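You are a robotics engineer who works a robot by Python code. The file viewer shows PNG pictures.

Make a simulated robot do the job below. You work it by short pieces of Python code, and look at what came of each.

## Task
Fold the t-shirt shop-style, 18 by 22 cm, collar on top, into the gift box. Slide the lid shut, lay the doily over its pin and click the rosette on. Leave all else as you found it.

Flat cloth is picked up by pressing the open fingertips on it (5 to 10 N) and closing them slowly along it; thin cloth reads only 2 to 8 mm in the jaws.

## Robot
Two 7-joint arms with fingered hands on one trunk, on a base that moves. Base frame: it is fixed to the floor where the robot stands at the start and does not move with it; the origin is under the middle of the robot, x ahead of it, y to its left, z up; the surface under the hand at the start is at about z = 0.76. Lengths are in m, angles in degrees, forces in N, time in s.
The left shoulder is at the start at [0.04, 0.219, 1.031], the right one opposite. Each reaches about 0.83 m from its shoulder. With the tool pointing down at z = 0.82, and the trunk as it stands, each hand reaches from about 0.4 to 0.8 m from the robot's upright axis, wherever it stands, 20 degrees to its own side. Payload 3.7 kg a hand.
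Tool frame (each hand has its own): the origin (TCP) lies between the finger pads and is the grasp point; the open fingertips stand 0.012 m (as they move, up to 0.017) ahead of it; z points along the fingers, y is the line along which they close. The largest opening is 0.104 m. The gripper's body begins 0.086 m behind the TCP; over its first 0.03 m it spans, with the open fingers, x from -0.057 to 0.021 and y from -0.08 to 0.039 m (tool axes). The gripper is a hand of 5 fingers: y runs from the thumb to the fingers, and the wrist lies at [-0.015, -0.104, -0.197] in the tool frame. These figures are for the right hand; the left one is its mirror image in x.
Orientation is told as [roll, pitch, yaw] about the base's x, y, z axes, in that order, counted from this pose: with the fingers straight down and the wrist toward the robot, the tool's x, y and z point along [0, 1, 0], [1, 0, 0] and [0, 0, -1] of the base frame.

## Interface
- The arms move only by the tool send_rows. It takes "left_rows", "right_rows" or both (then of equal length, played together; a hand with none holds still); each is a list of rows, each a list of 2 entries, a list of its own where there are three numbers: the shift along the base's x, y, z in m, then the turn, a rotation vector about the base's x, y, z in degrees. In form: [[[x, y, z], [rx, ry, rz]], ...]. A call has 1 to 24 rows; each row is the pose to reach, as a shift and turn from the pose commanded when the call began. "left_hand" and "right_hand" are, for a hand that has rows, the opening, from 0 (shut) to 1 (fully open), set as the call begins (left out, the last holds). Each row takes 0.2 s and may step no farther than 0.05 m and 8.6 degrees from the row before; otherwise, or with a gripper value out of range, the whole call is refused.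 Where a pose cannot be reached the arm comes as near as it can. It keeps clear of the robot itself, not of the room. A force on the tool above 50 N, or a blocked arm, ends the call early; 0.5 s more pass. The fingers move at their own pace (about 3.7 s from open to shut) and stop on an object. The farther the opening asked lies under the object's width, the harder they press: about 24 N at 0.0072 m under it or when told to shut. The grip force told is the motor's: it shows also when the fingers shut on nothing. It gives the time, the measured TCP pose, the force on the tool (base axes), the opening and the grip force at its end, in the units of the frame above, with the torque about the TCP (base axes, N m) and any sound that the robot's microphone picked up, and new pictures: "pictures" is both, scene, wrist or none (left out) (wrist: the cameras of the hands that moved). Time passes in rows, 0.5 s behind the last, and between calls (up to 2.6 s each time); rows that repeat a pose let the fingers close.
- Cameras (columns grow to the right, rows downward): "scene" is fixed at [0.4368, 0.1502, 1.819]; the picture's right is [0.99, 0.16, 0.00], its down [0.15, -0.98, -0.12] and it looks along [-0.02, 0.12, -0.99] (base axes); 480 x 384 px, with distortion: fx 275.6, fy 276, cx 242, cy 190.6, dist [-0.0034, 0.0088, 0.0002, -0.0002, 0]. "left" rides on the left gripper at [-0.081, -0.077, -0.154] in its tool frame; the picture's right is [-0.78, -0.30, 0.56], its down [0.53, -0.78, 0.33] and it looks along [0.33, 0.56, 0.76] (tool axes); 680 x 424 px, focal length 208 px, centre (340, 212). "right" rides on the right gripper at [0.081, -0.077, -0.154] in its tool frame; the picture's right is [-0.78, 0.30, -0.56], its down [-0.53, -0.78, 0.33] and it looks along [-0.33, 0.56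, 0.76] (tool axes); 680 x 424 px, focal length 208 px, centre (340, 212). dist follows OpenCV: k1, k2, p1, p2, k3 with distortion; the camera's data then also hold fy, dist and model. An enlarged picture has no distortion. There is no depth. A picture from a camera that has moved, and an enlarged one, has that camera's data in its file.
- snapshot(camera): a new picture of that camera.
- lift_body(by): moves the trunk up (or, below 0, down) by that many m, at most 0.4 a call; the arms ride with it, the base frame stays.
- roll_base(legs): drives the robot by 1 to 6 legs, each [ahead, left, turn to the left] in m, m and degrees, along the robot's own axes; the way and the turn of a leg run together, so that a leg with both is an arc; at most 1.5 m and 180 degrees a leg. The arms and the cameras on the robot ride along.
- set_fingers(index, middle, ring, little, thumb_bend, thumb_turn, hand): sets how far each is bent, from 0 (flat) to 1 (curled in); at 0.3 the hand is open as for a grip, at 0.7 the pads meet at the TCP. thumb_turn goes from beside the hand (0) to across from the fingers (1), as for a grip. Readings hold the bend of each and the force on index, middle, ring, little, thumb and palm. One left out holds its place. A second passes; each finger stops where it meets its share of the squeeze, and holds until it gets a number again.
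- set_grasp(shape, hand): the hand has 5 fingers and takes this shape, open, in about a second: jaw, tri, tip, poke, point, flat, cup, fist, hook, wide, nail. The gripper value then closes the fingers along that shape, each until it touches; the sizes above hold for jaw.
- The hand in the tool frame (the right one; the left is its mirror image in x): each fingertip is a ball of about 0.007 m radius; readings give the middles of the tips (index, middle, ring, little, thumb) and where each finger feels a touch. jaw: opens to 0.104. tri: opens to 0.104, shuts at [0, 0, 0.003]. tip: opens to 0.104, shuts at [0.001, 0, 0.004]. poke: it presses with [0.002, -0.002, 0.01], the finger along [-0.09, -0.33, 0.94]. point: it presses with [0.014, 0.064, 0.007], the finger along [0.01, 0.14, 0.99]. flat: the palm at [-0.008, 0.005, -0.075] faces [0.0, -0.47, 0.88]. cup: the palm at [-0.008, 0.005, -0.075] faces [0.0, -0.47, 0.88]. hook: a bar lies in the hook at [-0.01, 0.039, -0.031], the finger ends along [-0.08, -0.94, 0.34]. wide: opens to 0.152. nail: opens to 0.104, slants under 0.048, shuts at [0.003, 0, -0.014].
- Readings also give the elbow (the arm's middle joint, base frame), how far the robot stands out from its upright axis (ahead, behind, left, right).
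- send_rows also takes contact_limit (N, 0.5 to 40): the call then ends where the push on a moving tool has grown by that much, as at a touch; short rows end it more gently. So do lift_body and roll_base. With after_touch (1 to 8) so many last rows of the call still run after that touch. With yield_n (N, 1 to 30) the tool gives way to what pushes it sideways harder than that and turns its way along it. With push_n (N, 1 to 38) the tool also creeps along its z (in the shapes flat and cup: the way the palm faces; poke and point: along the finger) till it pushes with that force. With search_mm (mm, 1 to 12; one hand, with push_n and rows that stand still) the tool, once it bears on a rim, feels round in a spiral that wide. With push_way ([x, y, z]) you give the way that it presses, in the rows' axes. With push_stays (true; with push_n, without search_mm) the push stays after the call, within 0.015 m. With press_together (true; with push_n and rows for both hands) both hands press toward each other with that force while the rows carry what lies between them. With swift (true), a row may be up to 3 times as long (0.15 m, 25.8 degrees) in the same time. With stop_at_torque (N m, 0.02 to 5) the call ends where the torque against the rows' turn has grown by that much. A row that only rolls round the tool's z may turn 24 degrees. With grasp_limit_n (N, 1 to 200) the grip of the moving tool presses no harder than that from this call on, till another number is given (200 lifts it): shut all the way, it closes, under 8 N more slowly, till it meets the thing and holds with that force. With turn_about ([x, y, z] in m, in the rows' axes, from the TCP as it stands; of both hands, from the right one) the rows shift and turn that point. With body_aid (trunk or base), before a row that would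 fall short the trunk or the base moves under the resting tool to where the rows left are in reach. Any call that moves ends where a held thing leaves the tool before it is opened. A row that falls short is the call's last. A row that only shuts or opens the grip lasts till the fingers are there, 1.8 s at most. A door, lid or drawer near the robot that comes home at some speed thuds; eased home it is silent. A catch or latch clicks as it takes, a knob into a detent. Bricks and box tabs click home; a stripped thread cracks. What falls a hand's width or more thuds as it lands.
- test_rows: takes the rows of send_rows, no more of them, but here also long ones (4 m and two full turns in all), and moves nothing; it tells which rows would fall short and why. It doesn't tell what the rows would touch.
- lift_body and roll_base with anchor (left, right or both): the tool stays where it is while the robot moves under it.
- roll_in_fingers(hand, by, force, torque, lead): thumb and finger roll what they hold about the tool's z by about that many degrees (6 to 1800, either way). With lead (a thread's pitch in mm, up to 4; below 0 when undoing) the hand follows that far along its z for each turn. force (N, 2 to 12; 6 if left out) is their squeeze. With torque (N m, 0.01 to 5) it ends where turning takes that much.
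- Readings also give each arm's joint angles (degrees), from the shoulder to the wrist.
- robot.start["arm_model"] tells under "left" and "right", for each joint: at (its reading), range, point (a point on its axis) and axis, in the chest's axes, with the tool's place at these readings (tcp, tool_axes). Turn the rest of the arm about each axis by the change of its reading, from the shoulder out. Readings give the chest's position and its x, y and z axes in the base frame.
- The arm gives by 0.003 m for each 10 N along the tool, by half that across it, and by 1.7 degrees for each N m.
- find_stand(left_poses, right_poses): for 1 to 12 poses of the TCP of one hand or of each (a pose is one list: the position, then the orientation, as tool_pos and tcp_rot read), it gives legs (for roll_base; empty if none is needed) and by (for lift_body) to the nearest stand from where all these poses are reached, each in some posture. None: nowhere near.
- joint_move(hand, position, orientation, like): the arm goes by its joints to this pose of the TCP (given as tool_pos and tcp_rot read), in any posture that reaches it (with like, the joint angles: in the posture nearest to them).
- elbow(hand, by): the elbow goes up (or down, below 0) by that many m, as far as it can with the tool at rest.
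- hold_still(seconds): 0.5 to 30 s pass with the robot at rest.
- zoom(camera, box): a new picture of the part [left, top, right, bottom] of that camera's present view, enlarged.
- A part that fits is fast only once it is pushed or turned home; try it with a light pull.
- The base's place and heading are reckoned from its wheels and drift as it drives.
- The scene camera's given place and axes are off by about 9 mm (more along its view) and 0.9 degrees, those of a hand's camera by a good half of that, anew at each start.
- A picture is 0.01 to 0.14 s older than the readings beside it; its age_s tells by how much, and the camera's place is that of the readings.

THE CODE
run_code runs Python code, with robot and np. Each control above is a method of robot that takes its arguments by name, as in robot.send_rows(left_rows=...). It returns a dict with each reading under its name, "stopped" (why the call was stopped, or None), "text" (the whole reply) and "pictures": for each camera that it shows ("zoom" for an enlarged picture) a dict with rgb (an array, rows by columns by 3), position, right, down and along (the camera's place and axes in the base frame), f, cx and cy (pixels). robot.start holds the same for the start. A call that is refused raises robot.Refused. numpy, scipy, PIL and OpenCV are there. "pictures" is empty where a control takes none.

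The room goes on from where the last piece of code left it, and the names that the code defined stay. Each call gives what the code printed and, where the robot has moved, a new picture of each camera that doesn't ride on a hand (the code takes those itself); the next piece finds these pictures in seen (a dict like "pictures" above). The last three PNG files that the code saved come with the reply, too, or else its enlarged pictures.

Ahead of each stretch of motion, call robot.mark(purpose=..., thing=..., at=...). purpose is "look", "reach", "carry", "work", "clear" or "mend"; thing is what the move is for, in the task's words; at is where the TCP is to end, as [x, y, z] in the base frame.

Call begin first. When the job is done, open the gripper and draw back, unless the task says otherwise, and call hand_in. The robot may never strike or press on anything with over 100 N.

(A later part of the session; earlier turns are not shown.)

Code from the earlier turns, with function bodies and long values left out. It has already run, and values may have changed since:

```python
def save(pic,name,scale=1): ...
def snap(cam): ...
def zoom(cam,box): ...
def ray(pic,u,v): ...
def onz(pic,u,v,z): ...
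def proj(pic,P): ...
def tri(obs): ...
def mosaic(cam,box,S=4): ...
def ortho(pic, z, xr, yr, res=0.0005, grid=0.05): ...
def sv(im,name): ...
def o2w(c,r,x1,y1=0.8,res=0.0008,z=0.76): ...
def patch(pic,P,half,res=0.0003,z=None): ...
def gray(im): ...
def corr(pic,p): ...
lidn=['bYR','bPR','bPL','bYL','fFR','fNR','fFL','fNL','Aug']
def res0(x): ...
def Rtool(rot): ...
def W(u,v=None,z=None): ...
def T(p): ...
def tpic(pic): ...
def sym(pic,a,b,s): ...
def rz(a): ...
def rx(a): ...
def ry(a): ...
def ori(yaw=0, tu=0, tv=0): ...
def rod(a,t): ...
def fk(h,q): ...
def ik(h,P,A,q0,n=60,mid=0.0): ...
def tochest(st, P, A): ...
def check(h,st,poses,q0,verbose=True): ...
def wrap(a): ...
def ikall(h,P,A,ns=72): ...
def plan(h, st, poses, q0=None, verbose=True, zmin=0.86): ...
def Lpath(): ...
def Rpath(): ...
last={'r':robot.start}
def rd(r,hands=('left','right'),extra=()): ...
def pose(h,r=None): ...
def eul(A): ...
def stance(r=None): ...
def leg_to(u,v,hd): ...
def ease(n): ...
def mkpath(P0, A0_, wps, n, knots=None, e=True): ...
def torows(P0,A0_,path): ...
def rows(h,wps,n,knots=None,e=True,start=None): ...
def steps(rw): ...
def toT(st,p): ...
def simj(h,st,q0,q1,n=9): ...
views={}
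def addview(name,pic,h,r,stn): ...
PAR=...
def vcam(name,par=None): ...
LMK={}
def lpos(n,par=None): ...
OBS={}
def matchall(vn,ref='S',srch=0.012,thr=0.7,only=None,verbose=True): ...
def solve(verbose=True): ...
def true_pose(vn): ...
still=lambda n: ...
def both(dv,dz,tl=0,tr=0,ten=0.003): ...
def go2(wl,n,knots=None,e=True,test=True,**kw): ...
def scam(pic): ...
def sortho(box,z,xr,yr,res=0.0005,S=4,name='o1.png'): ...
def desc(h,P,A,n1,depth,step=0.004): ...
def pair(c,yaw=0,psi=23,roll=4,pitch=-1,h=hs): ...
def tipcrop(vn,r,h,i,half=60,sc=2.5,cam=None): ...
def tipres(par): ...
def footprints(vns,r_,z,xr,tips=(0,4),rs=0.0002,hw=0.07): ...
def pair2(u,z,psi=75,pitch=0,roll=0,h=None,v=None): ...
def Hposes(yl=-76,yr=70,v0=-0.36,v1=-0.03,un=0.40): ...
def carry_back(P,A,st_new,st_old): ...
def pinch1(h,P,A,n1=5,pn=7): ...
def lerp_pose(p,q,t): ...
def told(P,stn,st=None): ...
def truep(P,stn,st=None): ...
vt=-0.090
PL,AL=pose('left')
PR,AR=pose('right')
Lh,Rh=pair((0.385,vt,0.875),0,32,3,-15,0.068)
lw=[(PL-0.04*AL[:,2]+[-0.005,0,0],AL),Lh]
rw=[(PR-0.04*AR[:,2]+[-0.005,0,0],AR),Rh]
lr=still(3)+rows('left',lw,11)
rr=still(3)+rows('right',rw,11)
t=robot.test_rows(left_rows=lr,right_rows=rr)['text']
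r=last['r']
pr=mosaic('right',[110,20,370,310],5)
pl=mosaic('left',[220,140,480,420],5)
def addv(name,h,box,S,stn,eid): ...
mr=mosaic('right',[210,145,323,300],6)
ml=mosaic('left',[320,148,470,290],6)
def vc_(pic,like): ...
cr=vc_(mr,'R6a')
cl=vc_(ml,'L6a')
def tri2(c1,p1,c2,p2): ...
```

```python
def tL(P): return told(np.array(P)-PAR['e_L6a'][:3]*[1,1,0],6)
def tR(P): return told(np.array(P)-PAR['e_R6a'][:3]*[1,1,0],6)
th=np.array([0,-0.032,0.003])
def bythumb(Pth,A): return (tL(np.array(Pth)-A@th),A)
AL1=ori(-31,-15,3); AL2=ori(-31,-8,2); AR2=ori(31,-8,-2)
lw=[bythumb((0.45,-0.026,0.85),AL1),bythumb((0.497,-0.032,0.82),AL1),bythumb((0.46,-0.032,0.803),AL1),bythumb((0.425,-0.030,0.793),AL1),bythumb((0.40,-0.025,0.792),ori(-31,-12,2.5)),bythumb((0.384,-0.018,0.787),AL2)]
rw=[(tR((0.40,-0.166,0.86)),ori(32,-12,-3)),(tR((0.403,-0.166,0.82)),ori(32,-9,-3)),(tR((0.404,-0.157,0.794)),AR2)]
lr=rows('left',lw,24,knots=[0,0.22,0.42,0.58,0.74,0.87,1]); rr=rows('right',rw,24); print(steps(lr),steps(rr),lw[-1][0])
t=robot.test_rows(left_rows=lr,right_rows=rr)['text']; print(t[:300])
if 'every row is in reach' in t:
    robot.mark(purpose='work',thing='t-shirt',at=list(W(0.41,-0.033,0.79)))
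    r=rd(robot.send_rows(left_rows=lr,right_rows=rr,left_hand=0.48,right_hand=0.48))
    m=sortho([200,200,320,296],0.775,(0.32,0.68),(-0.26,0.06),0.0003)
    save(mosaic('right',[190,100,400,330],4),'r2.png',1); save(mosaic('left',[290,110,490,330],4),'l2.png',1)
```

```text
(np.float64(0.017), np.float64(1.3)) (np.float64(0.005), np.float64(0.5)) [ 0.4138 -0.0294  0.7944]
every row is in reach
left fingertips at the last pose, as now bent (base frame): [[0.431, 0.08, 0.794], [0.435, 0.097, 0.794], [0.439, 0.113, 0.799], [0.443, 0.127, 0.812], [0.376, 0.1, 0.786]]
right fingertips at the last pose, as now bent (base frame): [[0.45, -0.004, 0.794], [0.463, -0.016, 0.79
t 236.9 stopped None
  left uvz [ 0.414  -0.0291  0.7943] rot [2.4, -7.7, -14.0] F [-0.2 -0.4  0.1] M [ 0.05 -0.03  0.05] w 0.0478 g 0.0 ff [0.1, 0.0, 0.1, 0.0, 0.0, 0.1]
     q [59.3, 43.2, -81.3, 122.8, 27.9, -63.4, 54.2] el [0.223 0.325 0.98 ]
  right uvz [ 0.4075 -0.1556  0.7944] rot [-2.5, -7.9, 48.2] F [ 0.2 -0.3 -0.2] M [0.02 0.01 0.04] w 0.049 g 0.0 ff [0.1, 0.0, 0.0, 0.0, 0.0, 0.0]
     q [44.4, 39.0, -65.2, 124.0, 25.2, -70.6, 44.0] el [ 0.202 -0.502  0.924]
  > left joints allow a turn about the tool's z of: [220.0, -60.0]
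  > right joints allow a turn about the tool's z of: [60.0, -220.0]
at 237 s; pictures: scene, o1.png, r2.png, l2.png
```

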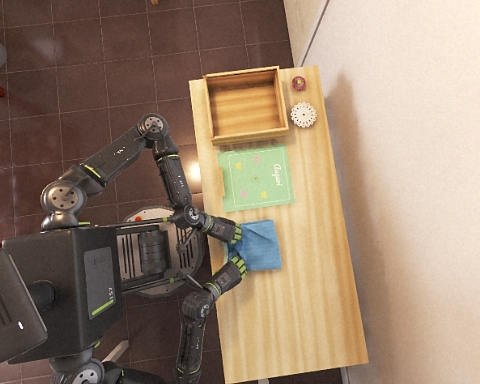

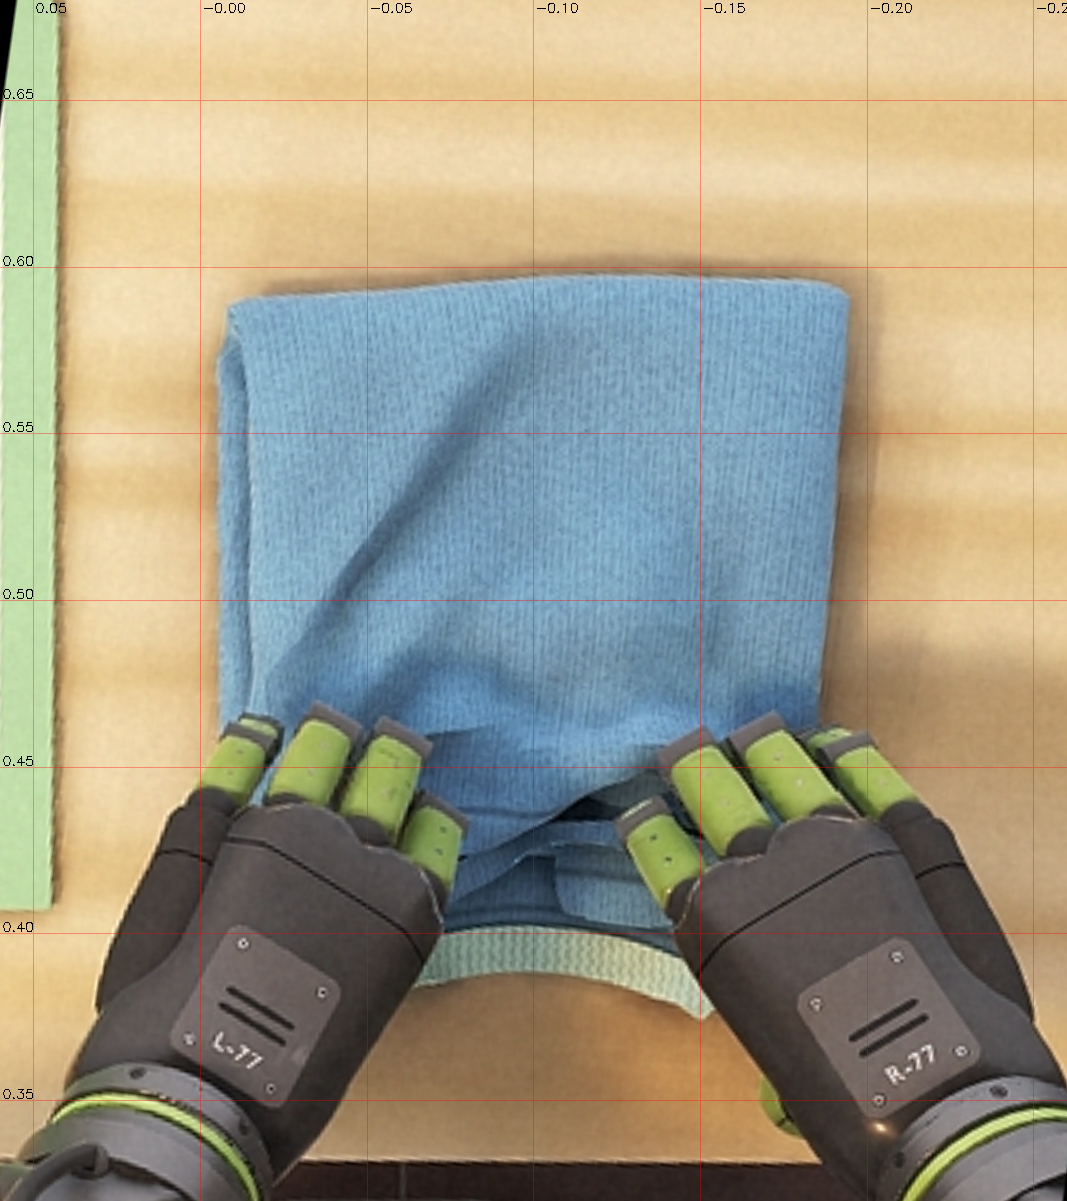

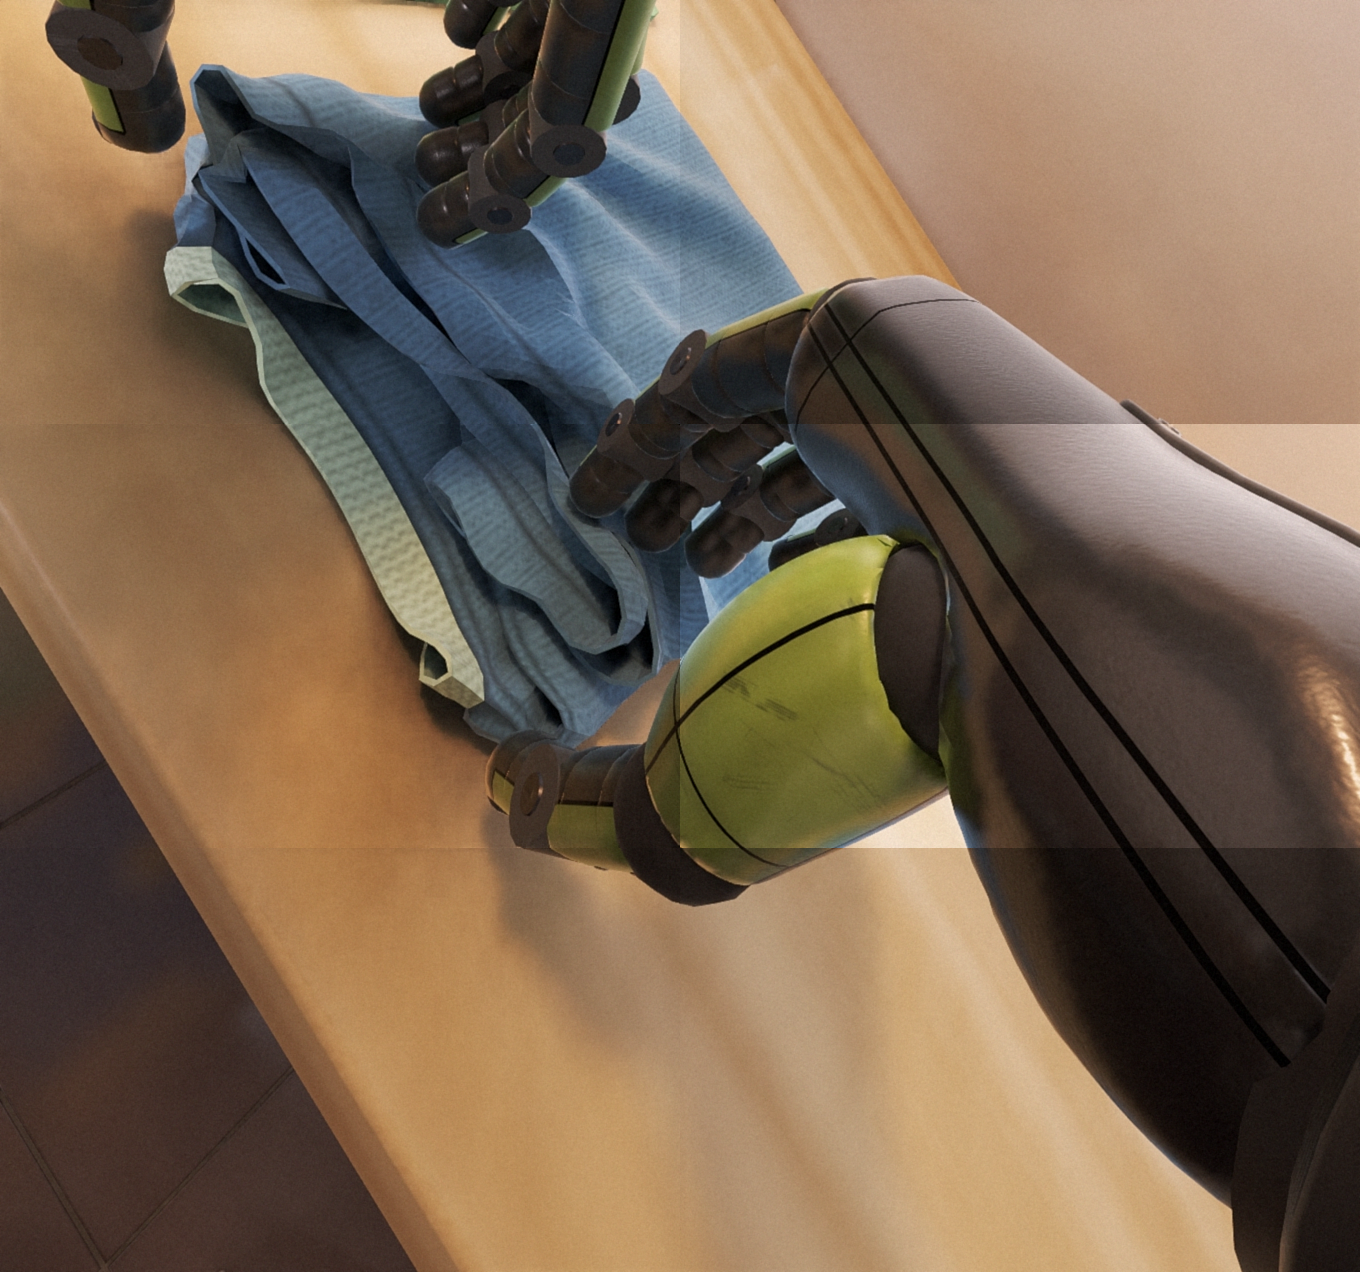

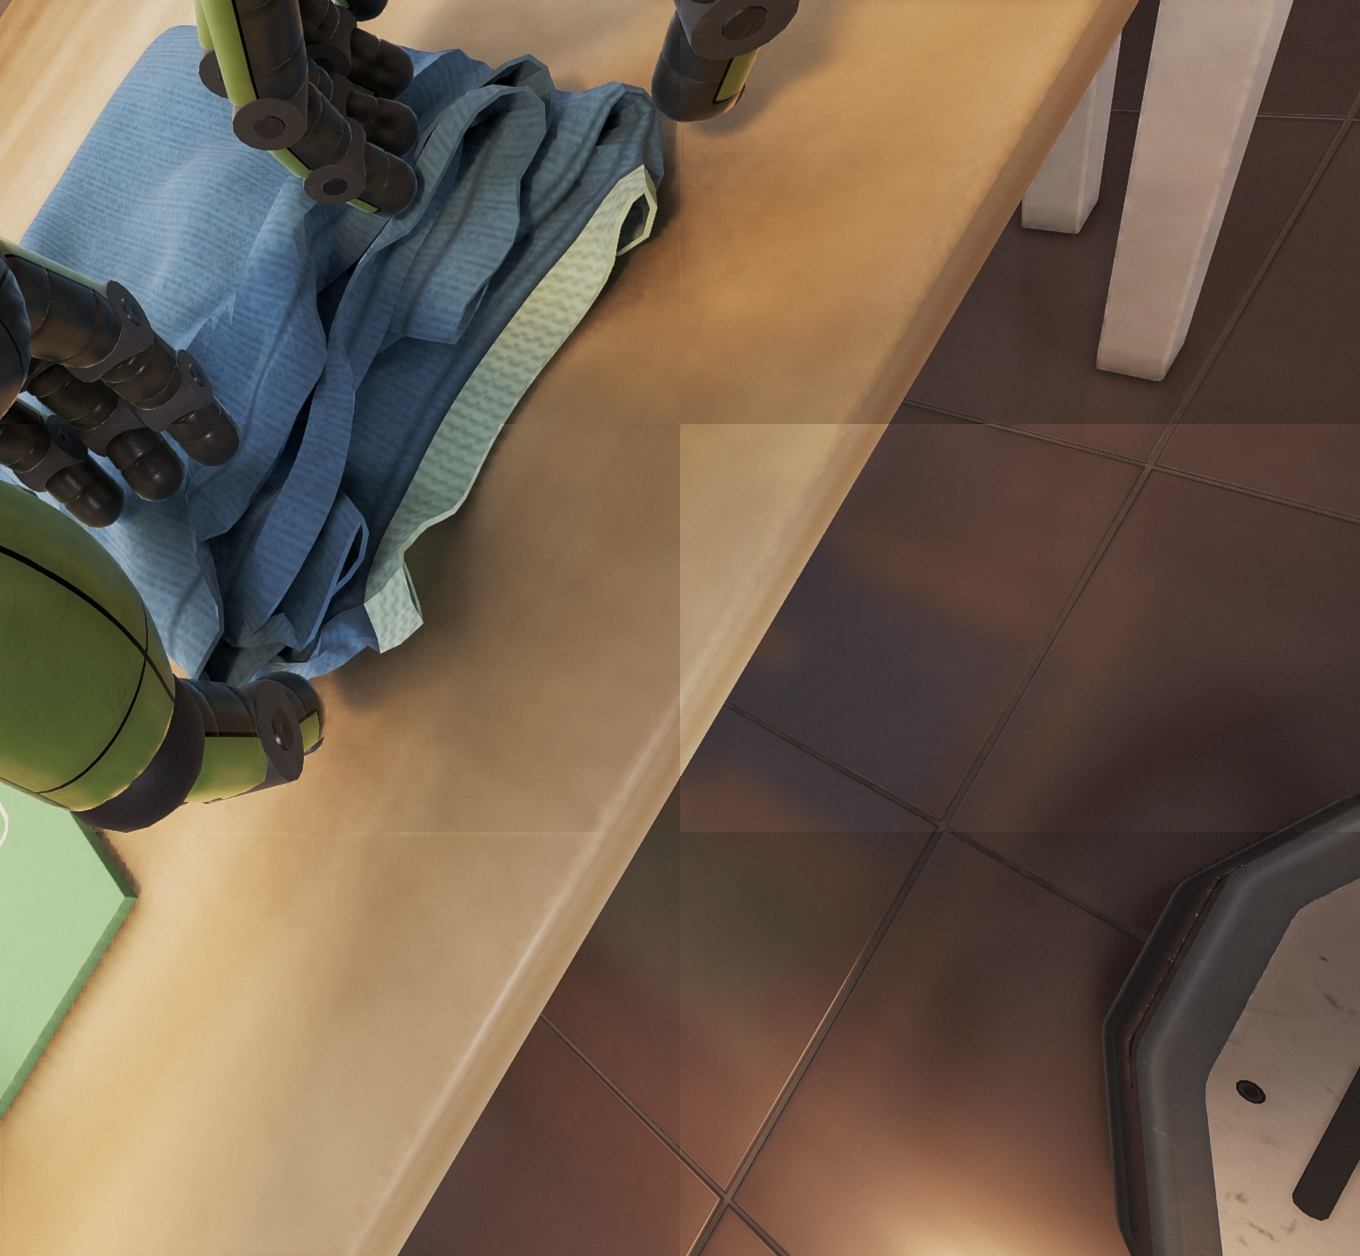

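```python
robot.mark(purpose='reach',thing='t-shirt',at=list(W(0.41,-0.094,0.779)))
dn=[[[0,0,-0.004*(i+1)],[0,0,0]] for i in range(6)]
r=rd(robot.send_rows(left_rows=dn,right_rows=dn,contact_limit=4))
r=rd(robot.send_rows(left_rows=still(2),right_rows=still(2),push_n=8))
save(mosaic('right',[190,100,400,330],4),'r2.png',1)
r=rd(robot.send_rows(left_rows=still(6),right_rows=still(6),left_hand=0,right_hand=0,push_n=8),extra=('fingertips',))
save(mosaic('right',[190,100,400,330],4),'r3.png',1); save(mosaic('left',[290,110,490,330],4),'l2.png',1)
m=sortho([200,200,320,296],0.775,(0.32,0.68),(-0.26,0.06),0.0003)
```

```text
t 238.6 stopped stopped in row 6 (right hand): the force on the tool changed by as much as was asked; the commanded pose now lies on the row's line, as far along as the tool got
  left uvz [ 0.4134 -0.0293  0.777 ] rot [2.4, -7.7, -14.1] F [-0.3 -0.4  0.6] M [ 0.01 -0.04  0.02] w 0.0483 g 0.1 ff [0.0, 0.0, 0.0, 0.0, 0.0, 0.0]
     q [57.0, 42.9, -81.9, 121.3, 25.2, -61.7, 54.4] el [0.219 0.324 0.971]
  right uvz [ 0.4077 -0.1555  0.7794] rot [-2.5, -7.9, 48.2] F [ 0.2 -0.6  0.8] M [0.05 0.   0.05] w 0.0497 g 0.0 ff [0.1, 0.0, 0.0, 0.0, 0.2, 0.0]
     q [42.6, 38.8, -65.8, 122.6, 23.2, -68.7, 43.9] el [ 0.195 -0.501  0.918]
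  > left joints allow a turn about the tool's z of: [220.0, -110.0]
  > right joints allow a turn about the tool's z of: [60.0, -220.0]
  > stopped in row 6 (right hand): the force on the tool changed by as much as was asked; the commanded pose now lies on the row's line, as far along as the tool got
t 239.5 stopped None
  left uvz [ 0.4142 -0.0295  0.7753] rot [2.5, -7.7, -14.1] F [-1.3 -0.1  6.4] M [0.13 0.13 0.04] w 0.0495 g 0.0 ff [0.1, 0.0, 0.0, 0.0, 4.9, 0.1]
     q [56.8, 42.7, -81.9, 120.7, 25.3, -61.4, 54.1] el [0.219 0.323 0.97 ]
  right uvz [ 0.4079 -0.1552  0.7792] rot [-2.5, -7.9, 48.2] F [-1.  -1.1  7.4] M [-0.04  0.18  0.02] w 0.0485 g 0.1 ff [0.0, 0.0, 0.1, 0.0, 6.2, 0.0]
     q [42.6, 38.7, -65.7, 122.2, 23.3, -68.4, 43.7] el [ 0.196 -0.5    0.918]
  > left joints allow a turn about the tool's z of: [220.0, -70.0]
  > right joints allow a turn about the tool's z of: [80.0, -220.0]
t 243.5 stopped None
  left uvz [ 0.4157 -0.0308  0.775 ] rot [2.5, -8.4, -14.2] F [ 1.2 -2.3  8.2] M [ 0.01 -0.12  0.03] w 0.0035 g 24.0 ff [0.1, 0.1, 0.1, 0.0, 0.1, 0.1]
     q [56.4, 42.6, -81.8, 120.6, 24.3, -60.9, 54.4] el [0.218 0.322 0.968]
     fingertips [[-0.0051, 0.0071, 0.0049], [0.0111, 0.0143, 0.002], [0.0284, 0.0037, -0.0005], [0.0414, 0.0062, -0.0133], [0.0002, -0.0082, 0.0031]]
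  right uvz [ 0.4088 -0.1532  0.7788] rot [-2.4, -8.7, 48.4] F [0.8 1.6 9. ] M [ 0.1  -0.1   0.08] w 0.0023 g 24.2 ff [0.1, 0.0, 0.1, 0.1, 0.0, 0.1]
     q [42.2, 38.7, -65.7, 122.2, 22.4, -67.6, 43.9] el [ 0.194 -0.5    0.916]
     fingertips [[0.0061, 0.0123, 0.0031], [-0.0121, 0.0129, 0.0039], [-0.0277, 0.0056, 0.0012], [-0.0431, 0.0077, -0.0122], [0.0019, -0.0036, 0.0021]]
  > left joints allow a turn about the tool's z of: [220.0, -70.0]
  > right joints allow a turn about the tool's z of: [80.0, -220.0]
at 246 s; pictures: scene, r3.png, l2.png, o1.png
```

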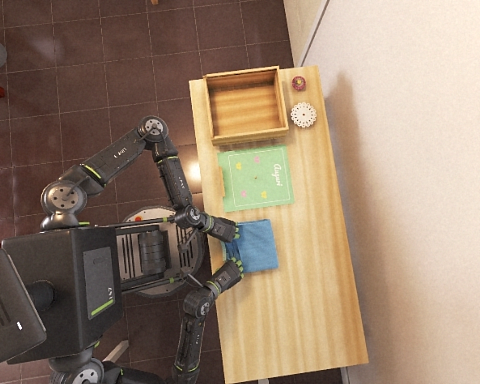

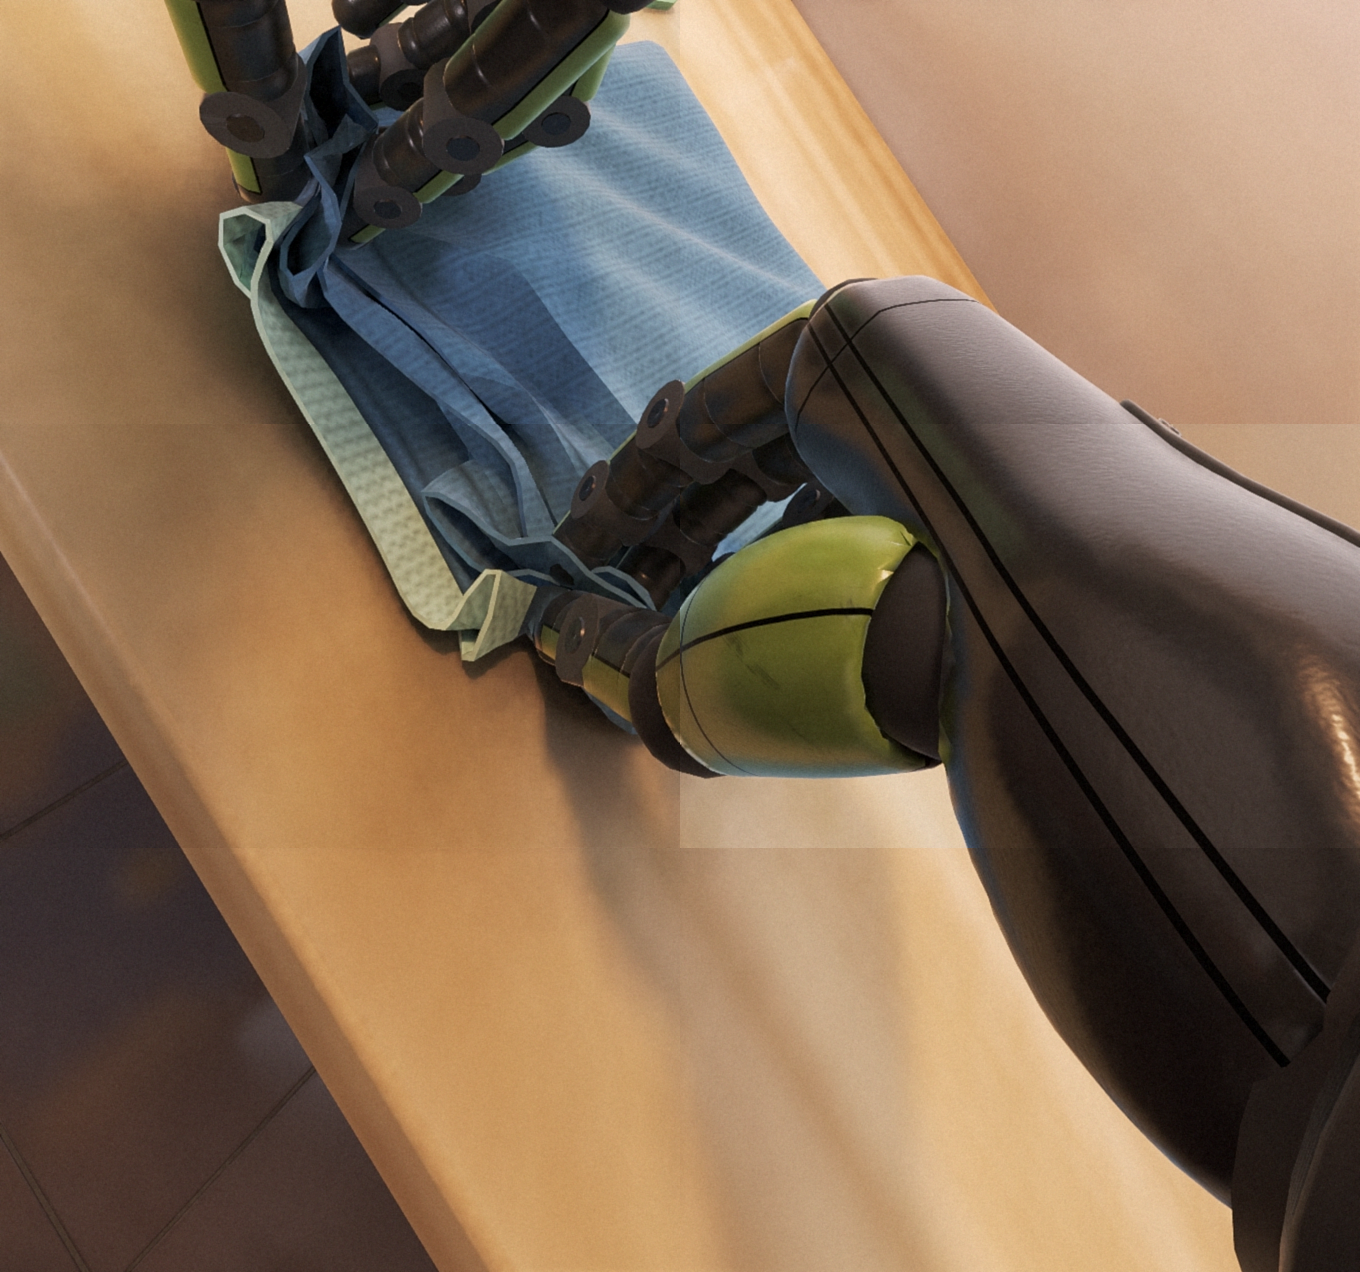

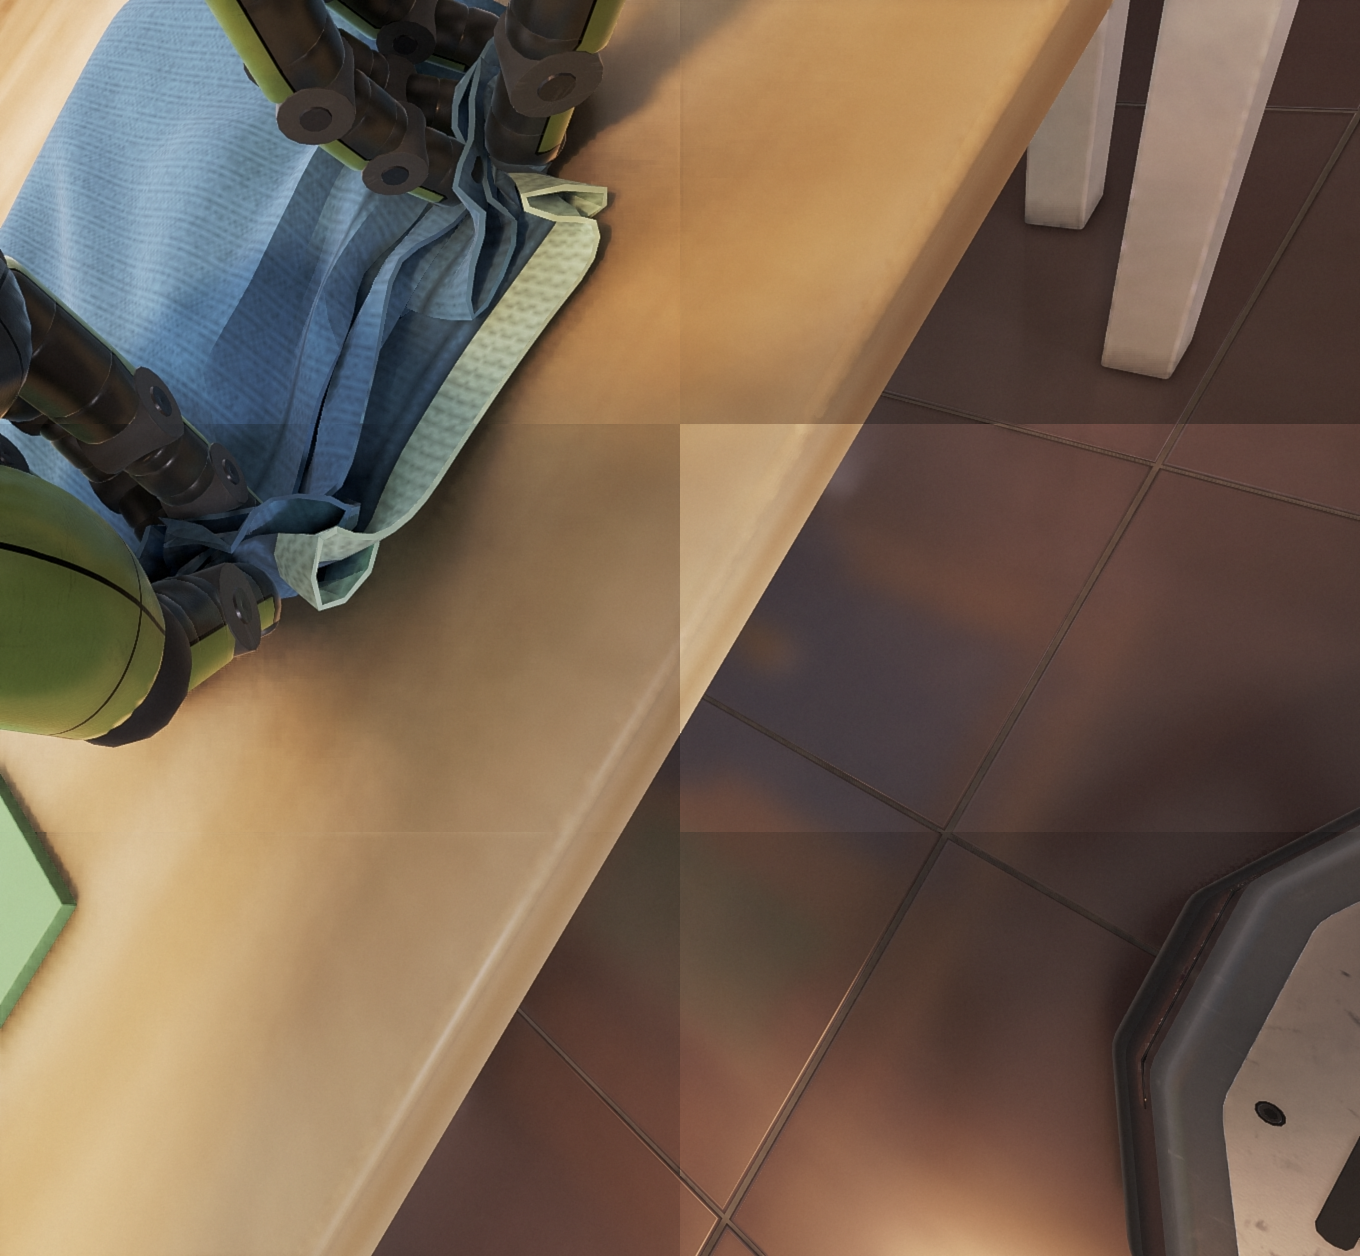

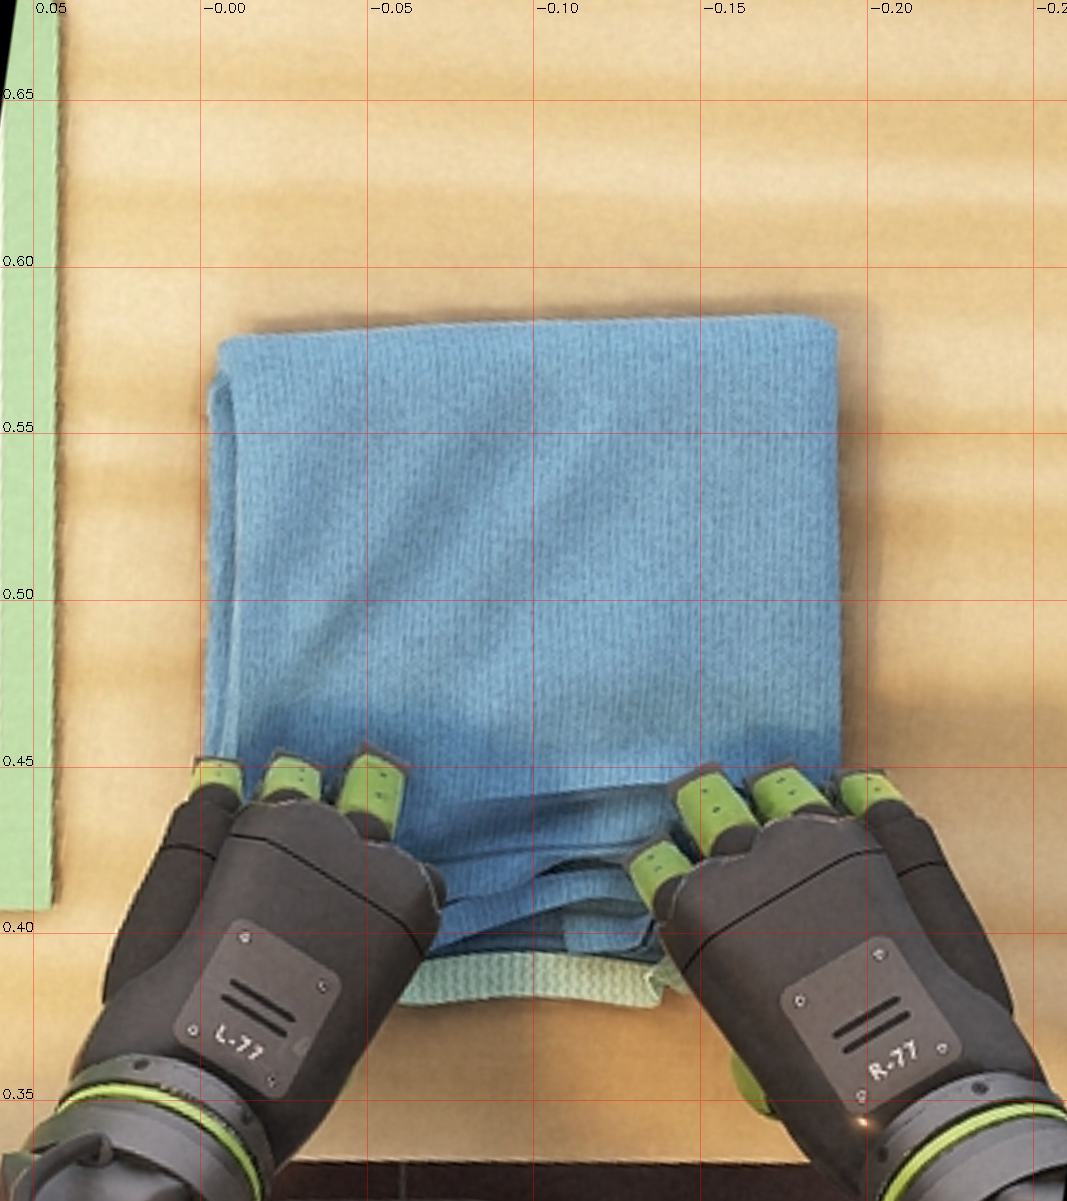

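```python
robot.mark(purpose='carry',thing='t-shirt',at=list(W(0.61,0.4305,0.80)))
vt=-0.092; hh=0.062
def pr3(u,z,v=None,psi=33,pitch=-5,roll=1,h=None,du=0.0): 
    L_,R_=pair((u,vt if v is None else v,z),0,psi,roll,pitch,hh if h is None else h)
    return (L_[0]+[du,0,0],L_[1]),(R_[0]-[du,0,0],R_[1])
r=go2([pr3(0.43,0.85,pitch=-8,du=0.003),pr3(0.44,0.97,du=0.001),pr3(0.42,1.085,pitch=-3)],16)
if r:
    save(mosaic('scene',[180,190,300,286],4),'s1.png',2)
    save(snap('right'),'r1.png',2); save(snap('left'),'l1.png',2)
```

```text
(np.float64(0.025), np.float64(0.7)) (np.float64(0.024), np.float64(0.7))
t 249.2 stopped None
  left uvz [ 0.4187 -0.0284  1.0795] rot [0.6, -2.5, -15.7] F [-0.3 -1.1 -0.2] M [ 0.02 -0.05  0.05] w 0.0016 g 24.1 ff [0.1, 0.0, 0.1, 0.1, 0.1, 0.1]
     q [95.5, 36.7, -62.1, 113.8, 78.7, -88.5, 42.6] el [0.274 0.298 1.139]
  right uvz [ 0.4196 -0.1562  1.0791] rot [-1.0, -2.2, 49.8] F [ 0.   0.4 -0.3] M [0.06 0.   0.04] w 0.0018 g 23.9 ff [0.1, 0.0, 0.0, 0.0, 0.0, 0.1]
     q [85.9, 29.7, -49.6, 113.4, 71.5, -99.8, 40.8] el [ 0.298 -0.459  1.096]
  > left joints allow a turn about the tool's z of: [170.0, -170.0]
  > right joints allow a turn about the tool's z of: [170.0, -150.0]
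at 250 s; pictures: scene, s1.png, r1.png, l1.png
```

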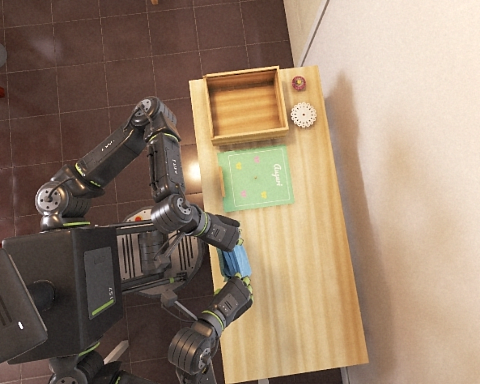

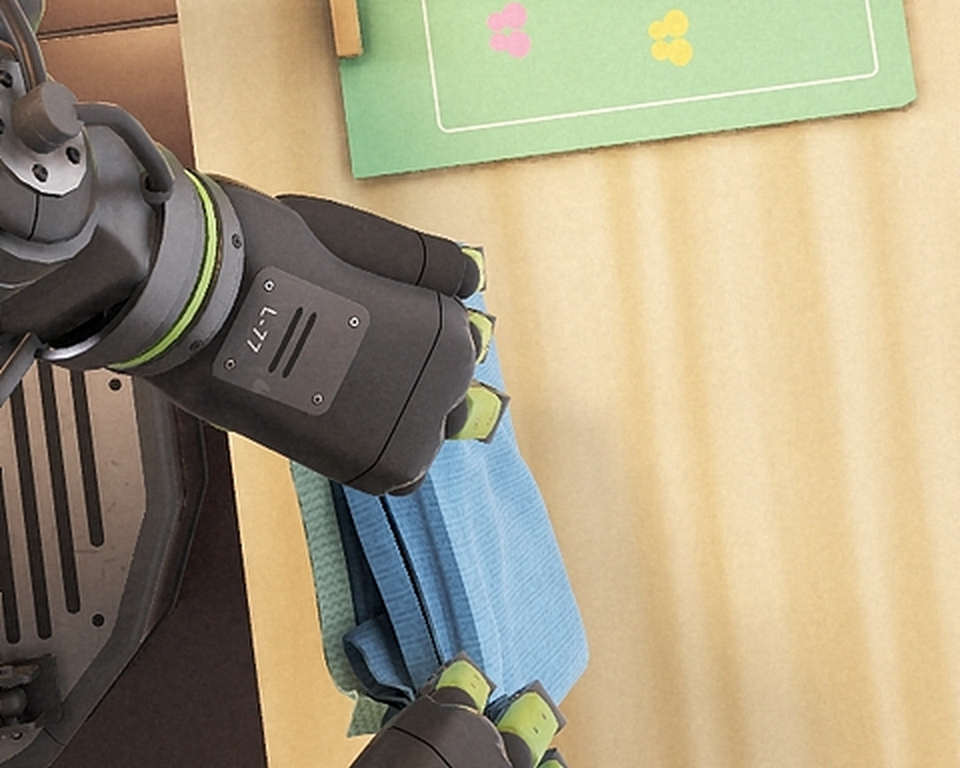

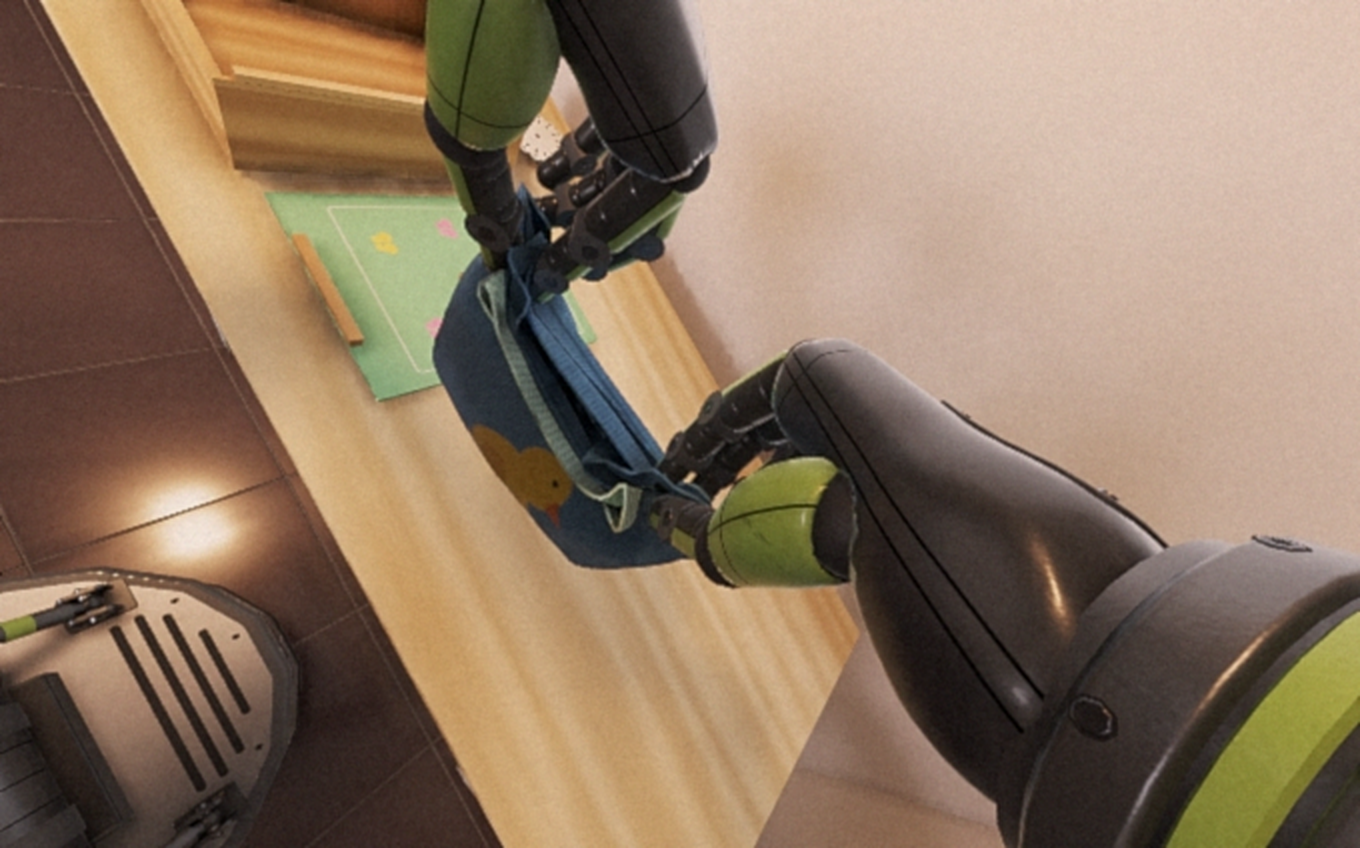

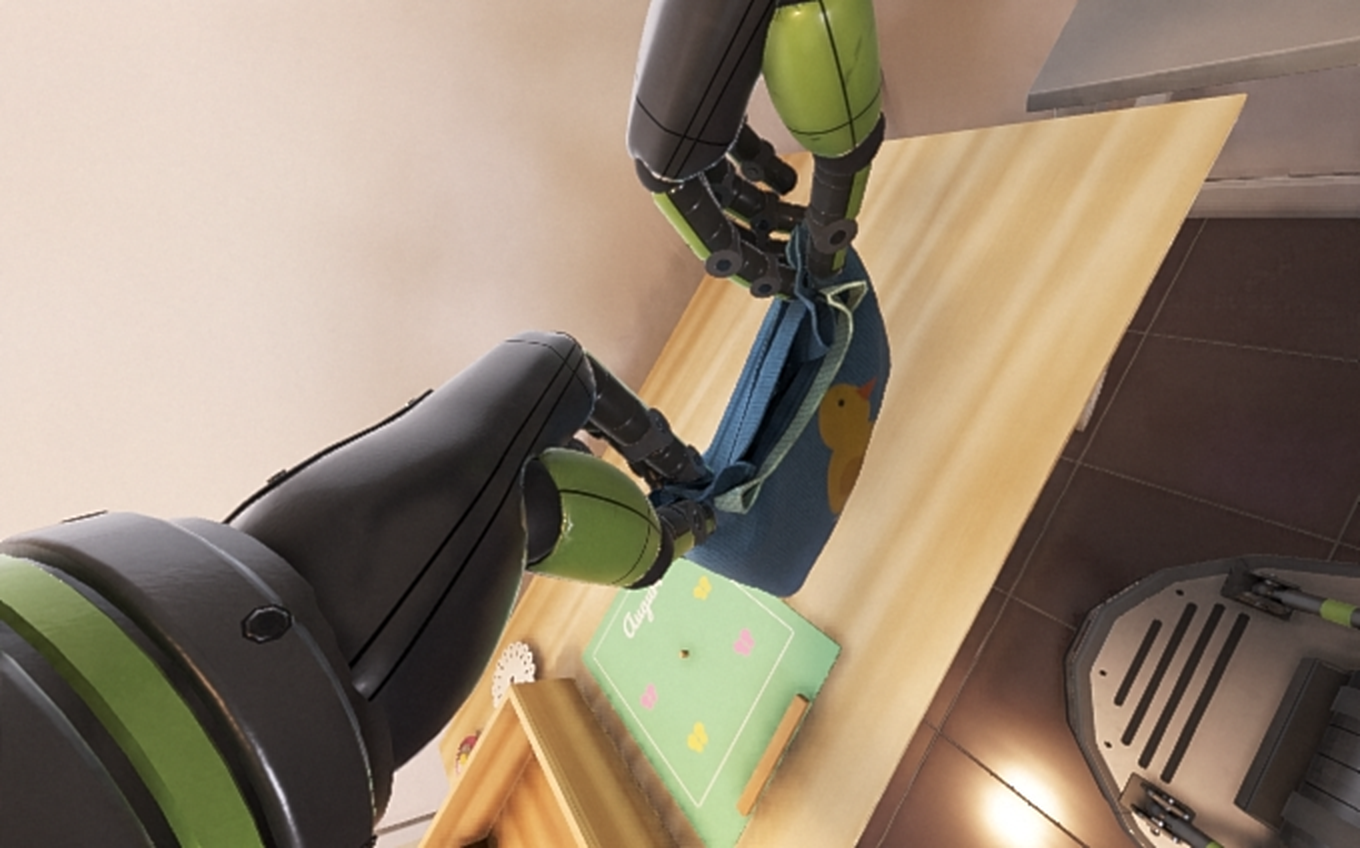

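```python
r=last['r']
pr=mosaic('right',[70,0,360,300],5); addview('R6b',pr,'right',r,6)
pl=mosaic('left',[200,170,450,424],5); addview('L6b',pl,'left',r,6)
matchall('R6b',only=['bYL','fNL','fNR','bPL'] if 'fNL' in LMK else lidn,srch=0.01); matchall('L6b',only=lidn,srch=0.01); solve(False); print(PAR['d6'],PAR['e_R6b'],PAR['e_L6b'])
ms=sortho([190,55,350,183],0.863,(0.36,0.72),(0.27,0.59),0.0003,S=6)
sv(ortho(vcam('R6b'),0.863,(0.36,0.72),(0.27,0.45),0.0003),'o2.png'); sv(ortho(vcam('L6b'),0.863,(0.36,0.72),(0.27,0.45),0.0003),'o3.png')
for p,q in [((433/2,360/2),(790/2,595/2))]:
    pass
```

```text
R6b [('bYL', 0.96, [-2.8, -1.8]), ('fNL', 0.88, [-2.8, -1.8]), ('fNR', 0.77, [-10.0, -2.3]), ('bPL', 0.96, [-3.0, -2.0])]
L6b [('bYR', 0.9, [-1.0, -0.8]), ('bPR', 0.96, [-0.5, -1.0]), ('bPL', 0.97, [-1.2, -2.0]), ('bYL', 0.96, [-0.8, -1.5]), ('fNR', 0.97, [-0.2, -0.8]), ('fFL', 0.9, [-2.5, -2.8]), ('fNL', 0.86, [-0.5, -2.0])]
[-0.0008 -0.0003 -0.0053] [ 0.0051  0.0016  0.0003 -0.0018 -0.0009  0.0064] [-0.0021 -0.0012  0.0012  0.0021 -0.0006 -0.0033]
at 250 s; pictures: o1.png, o2.png, o3.png
```

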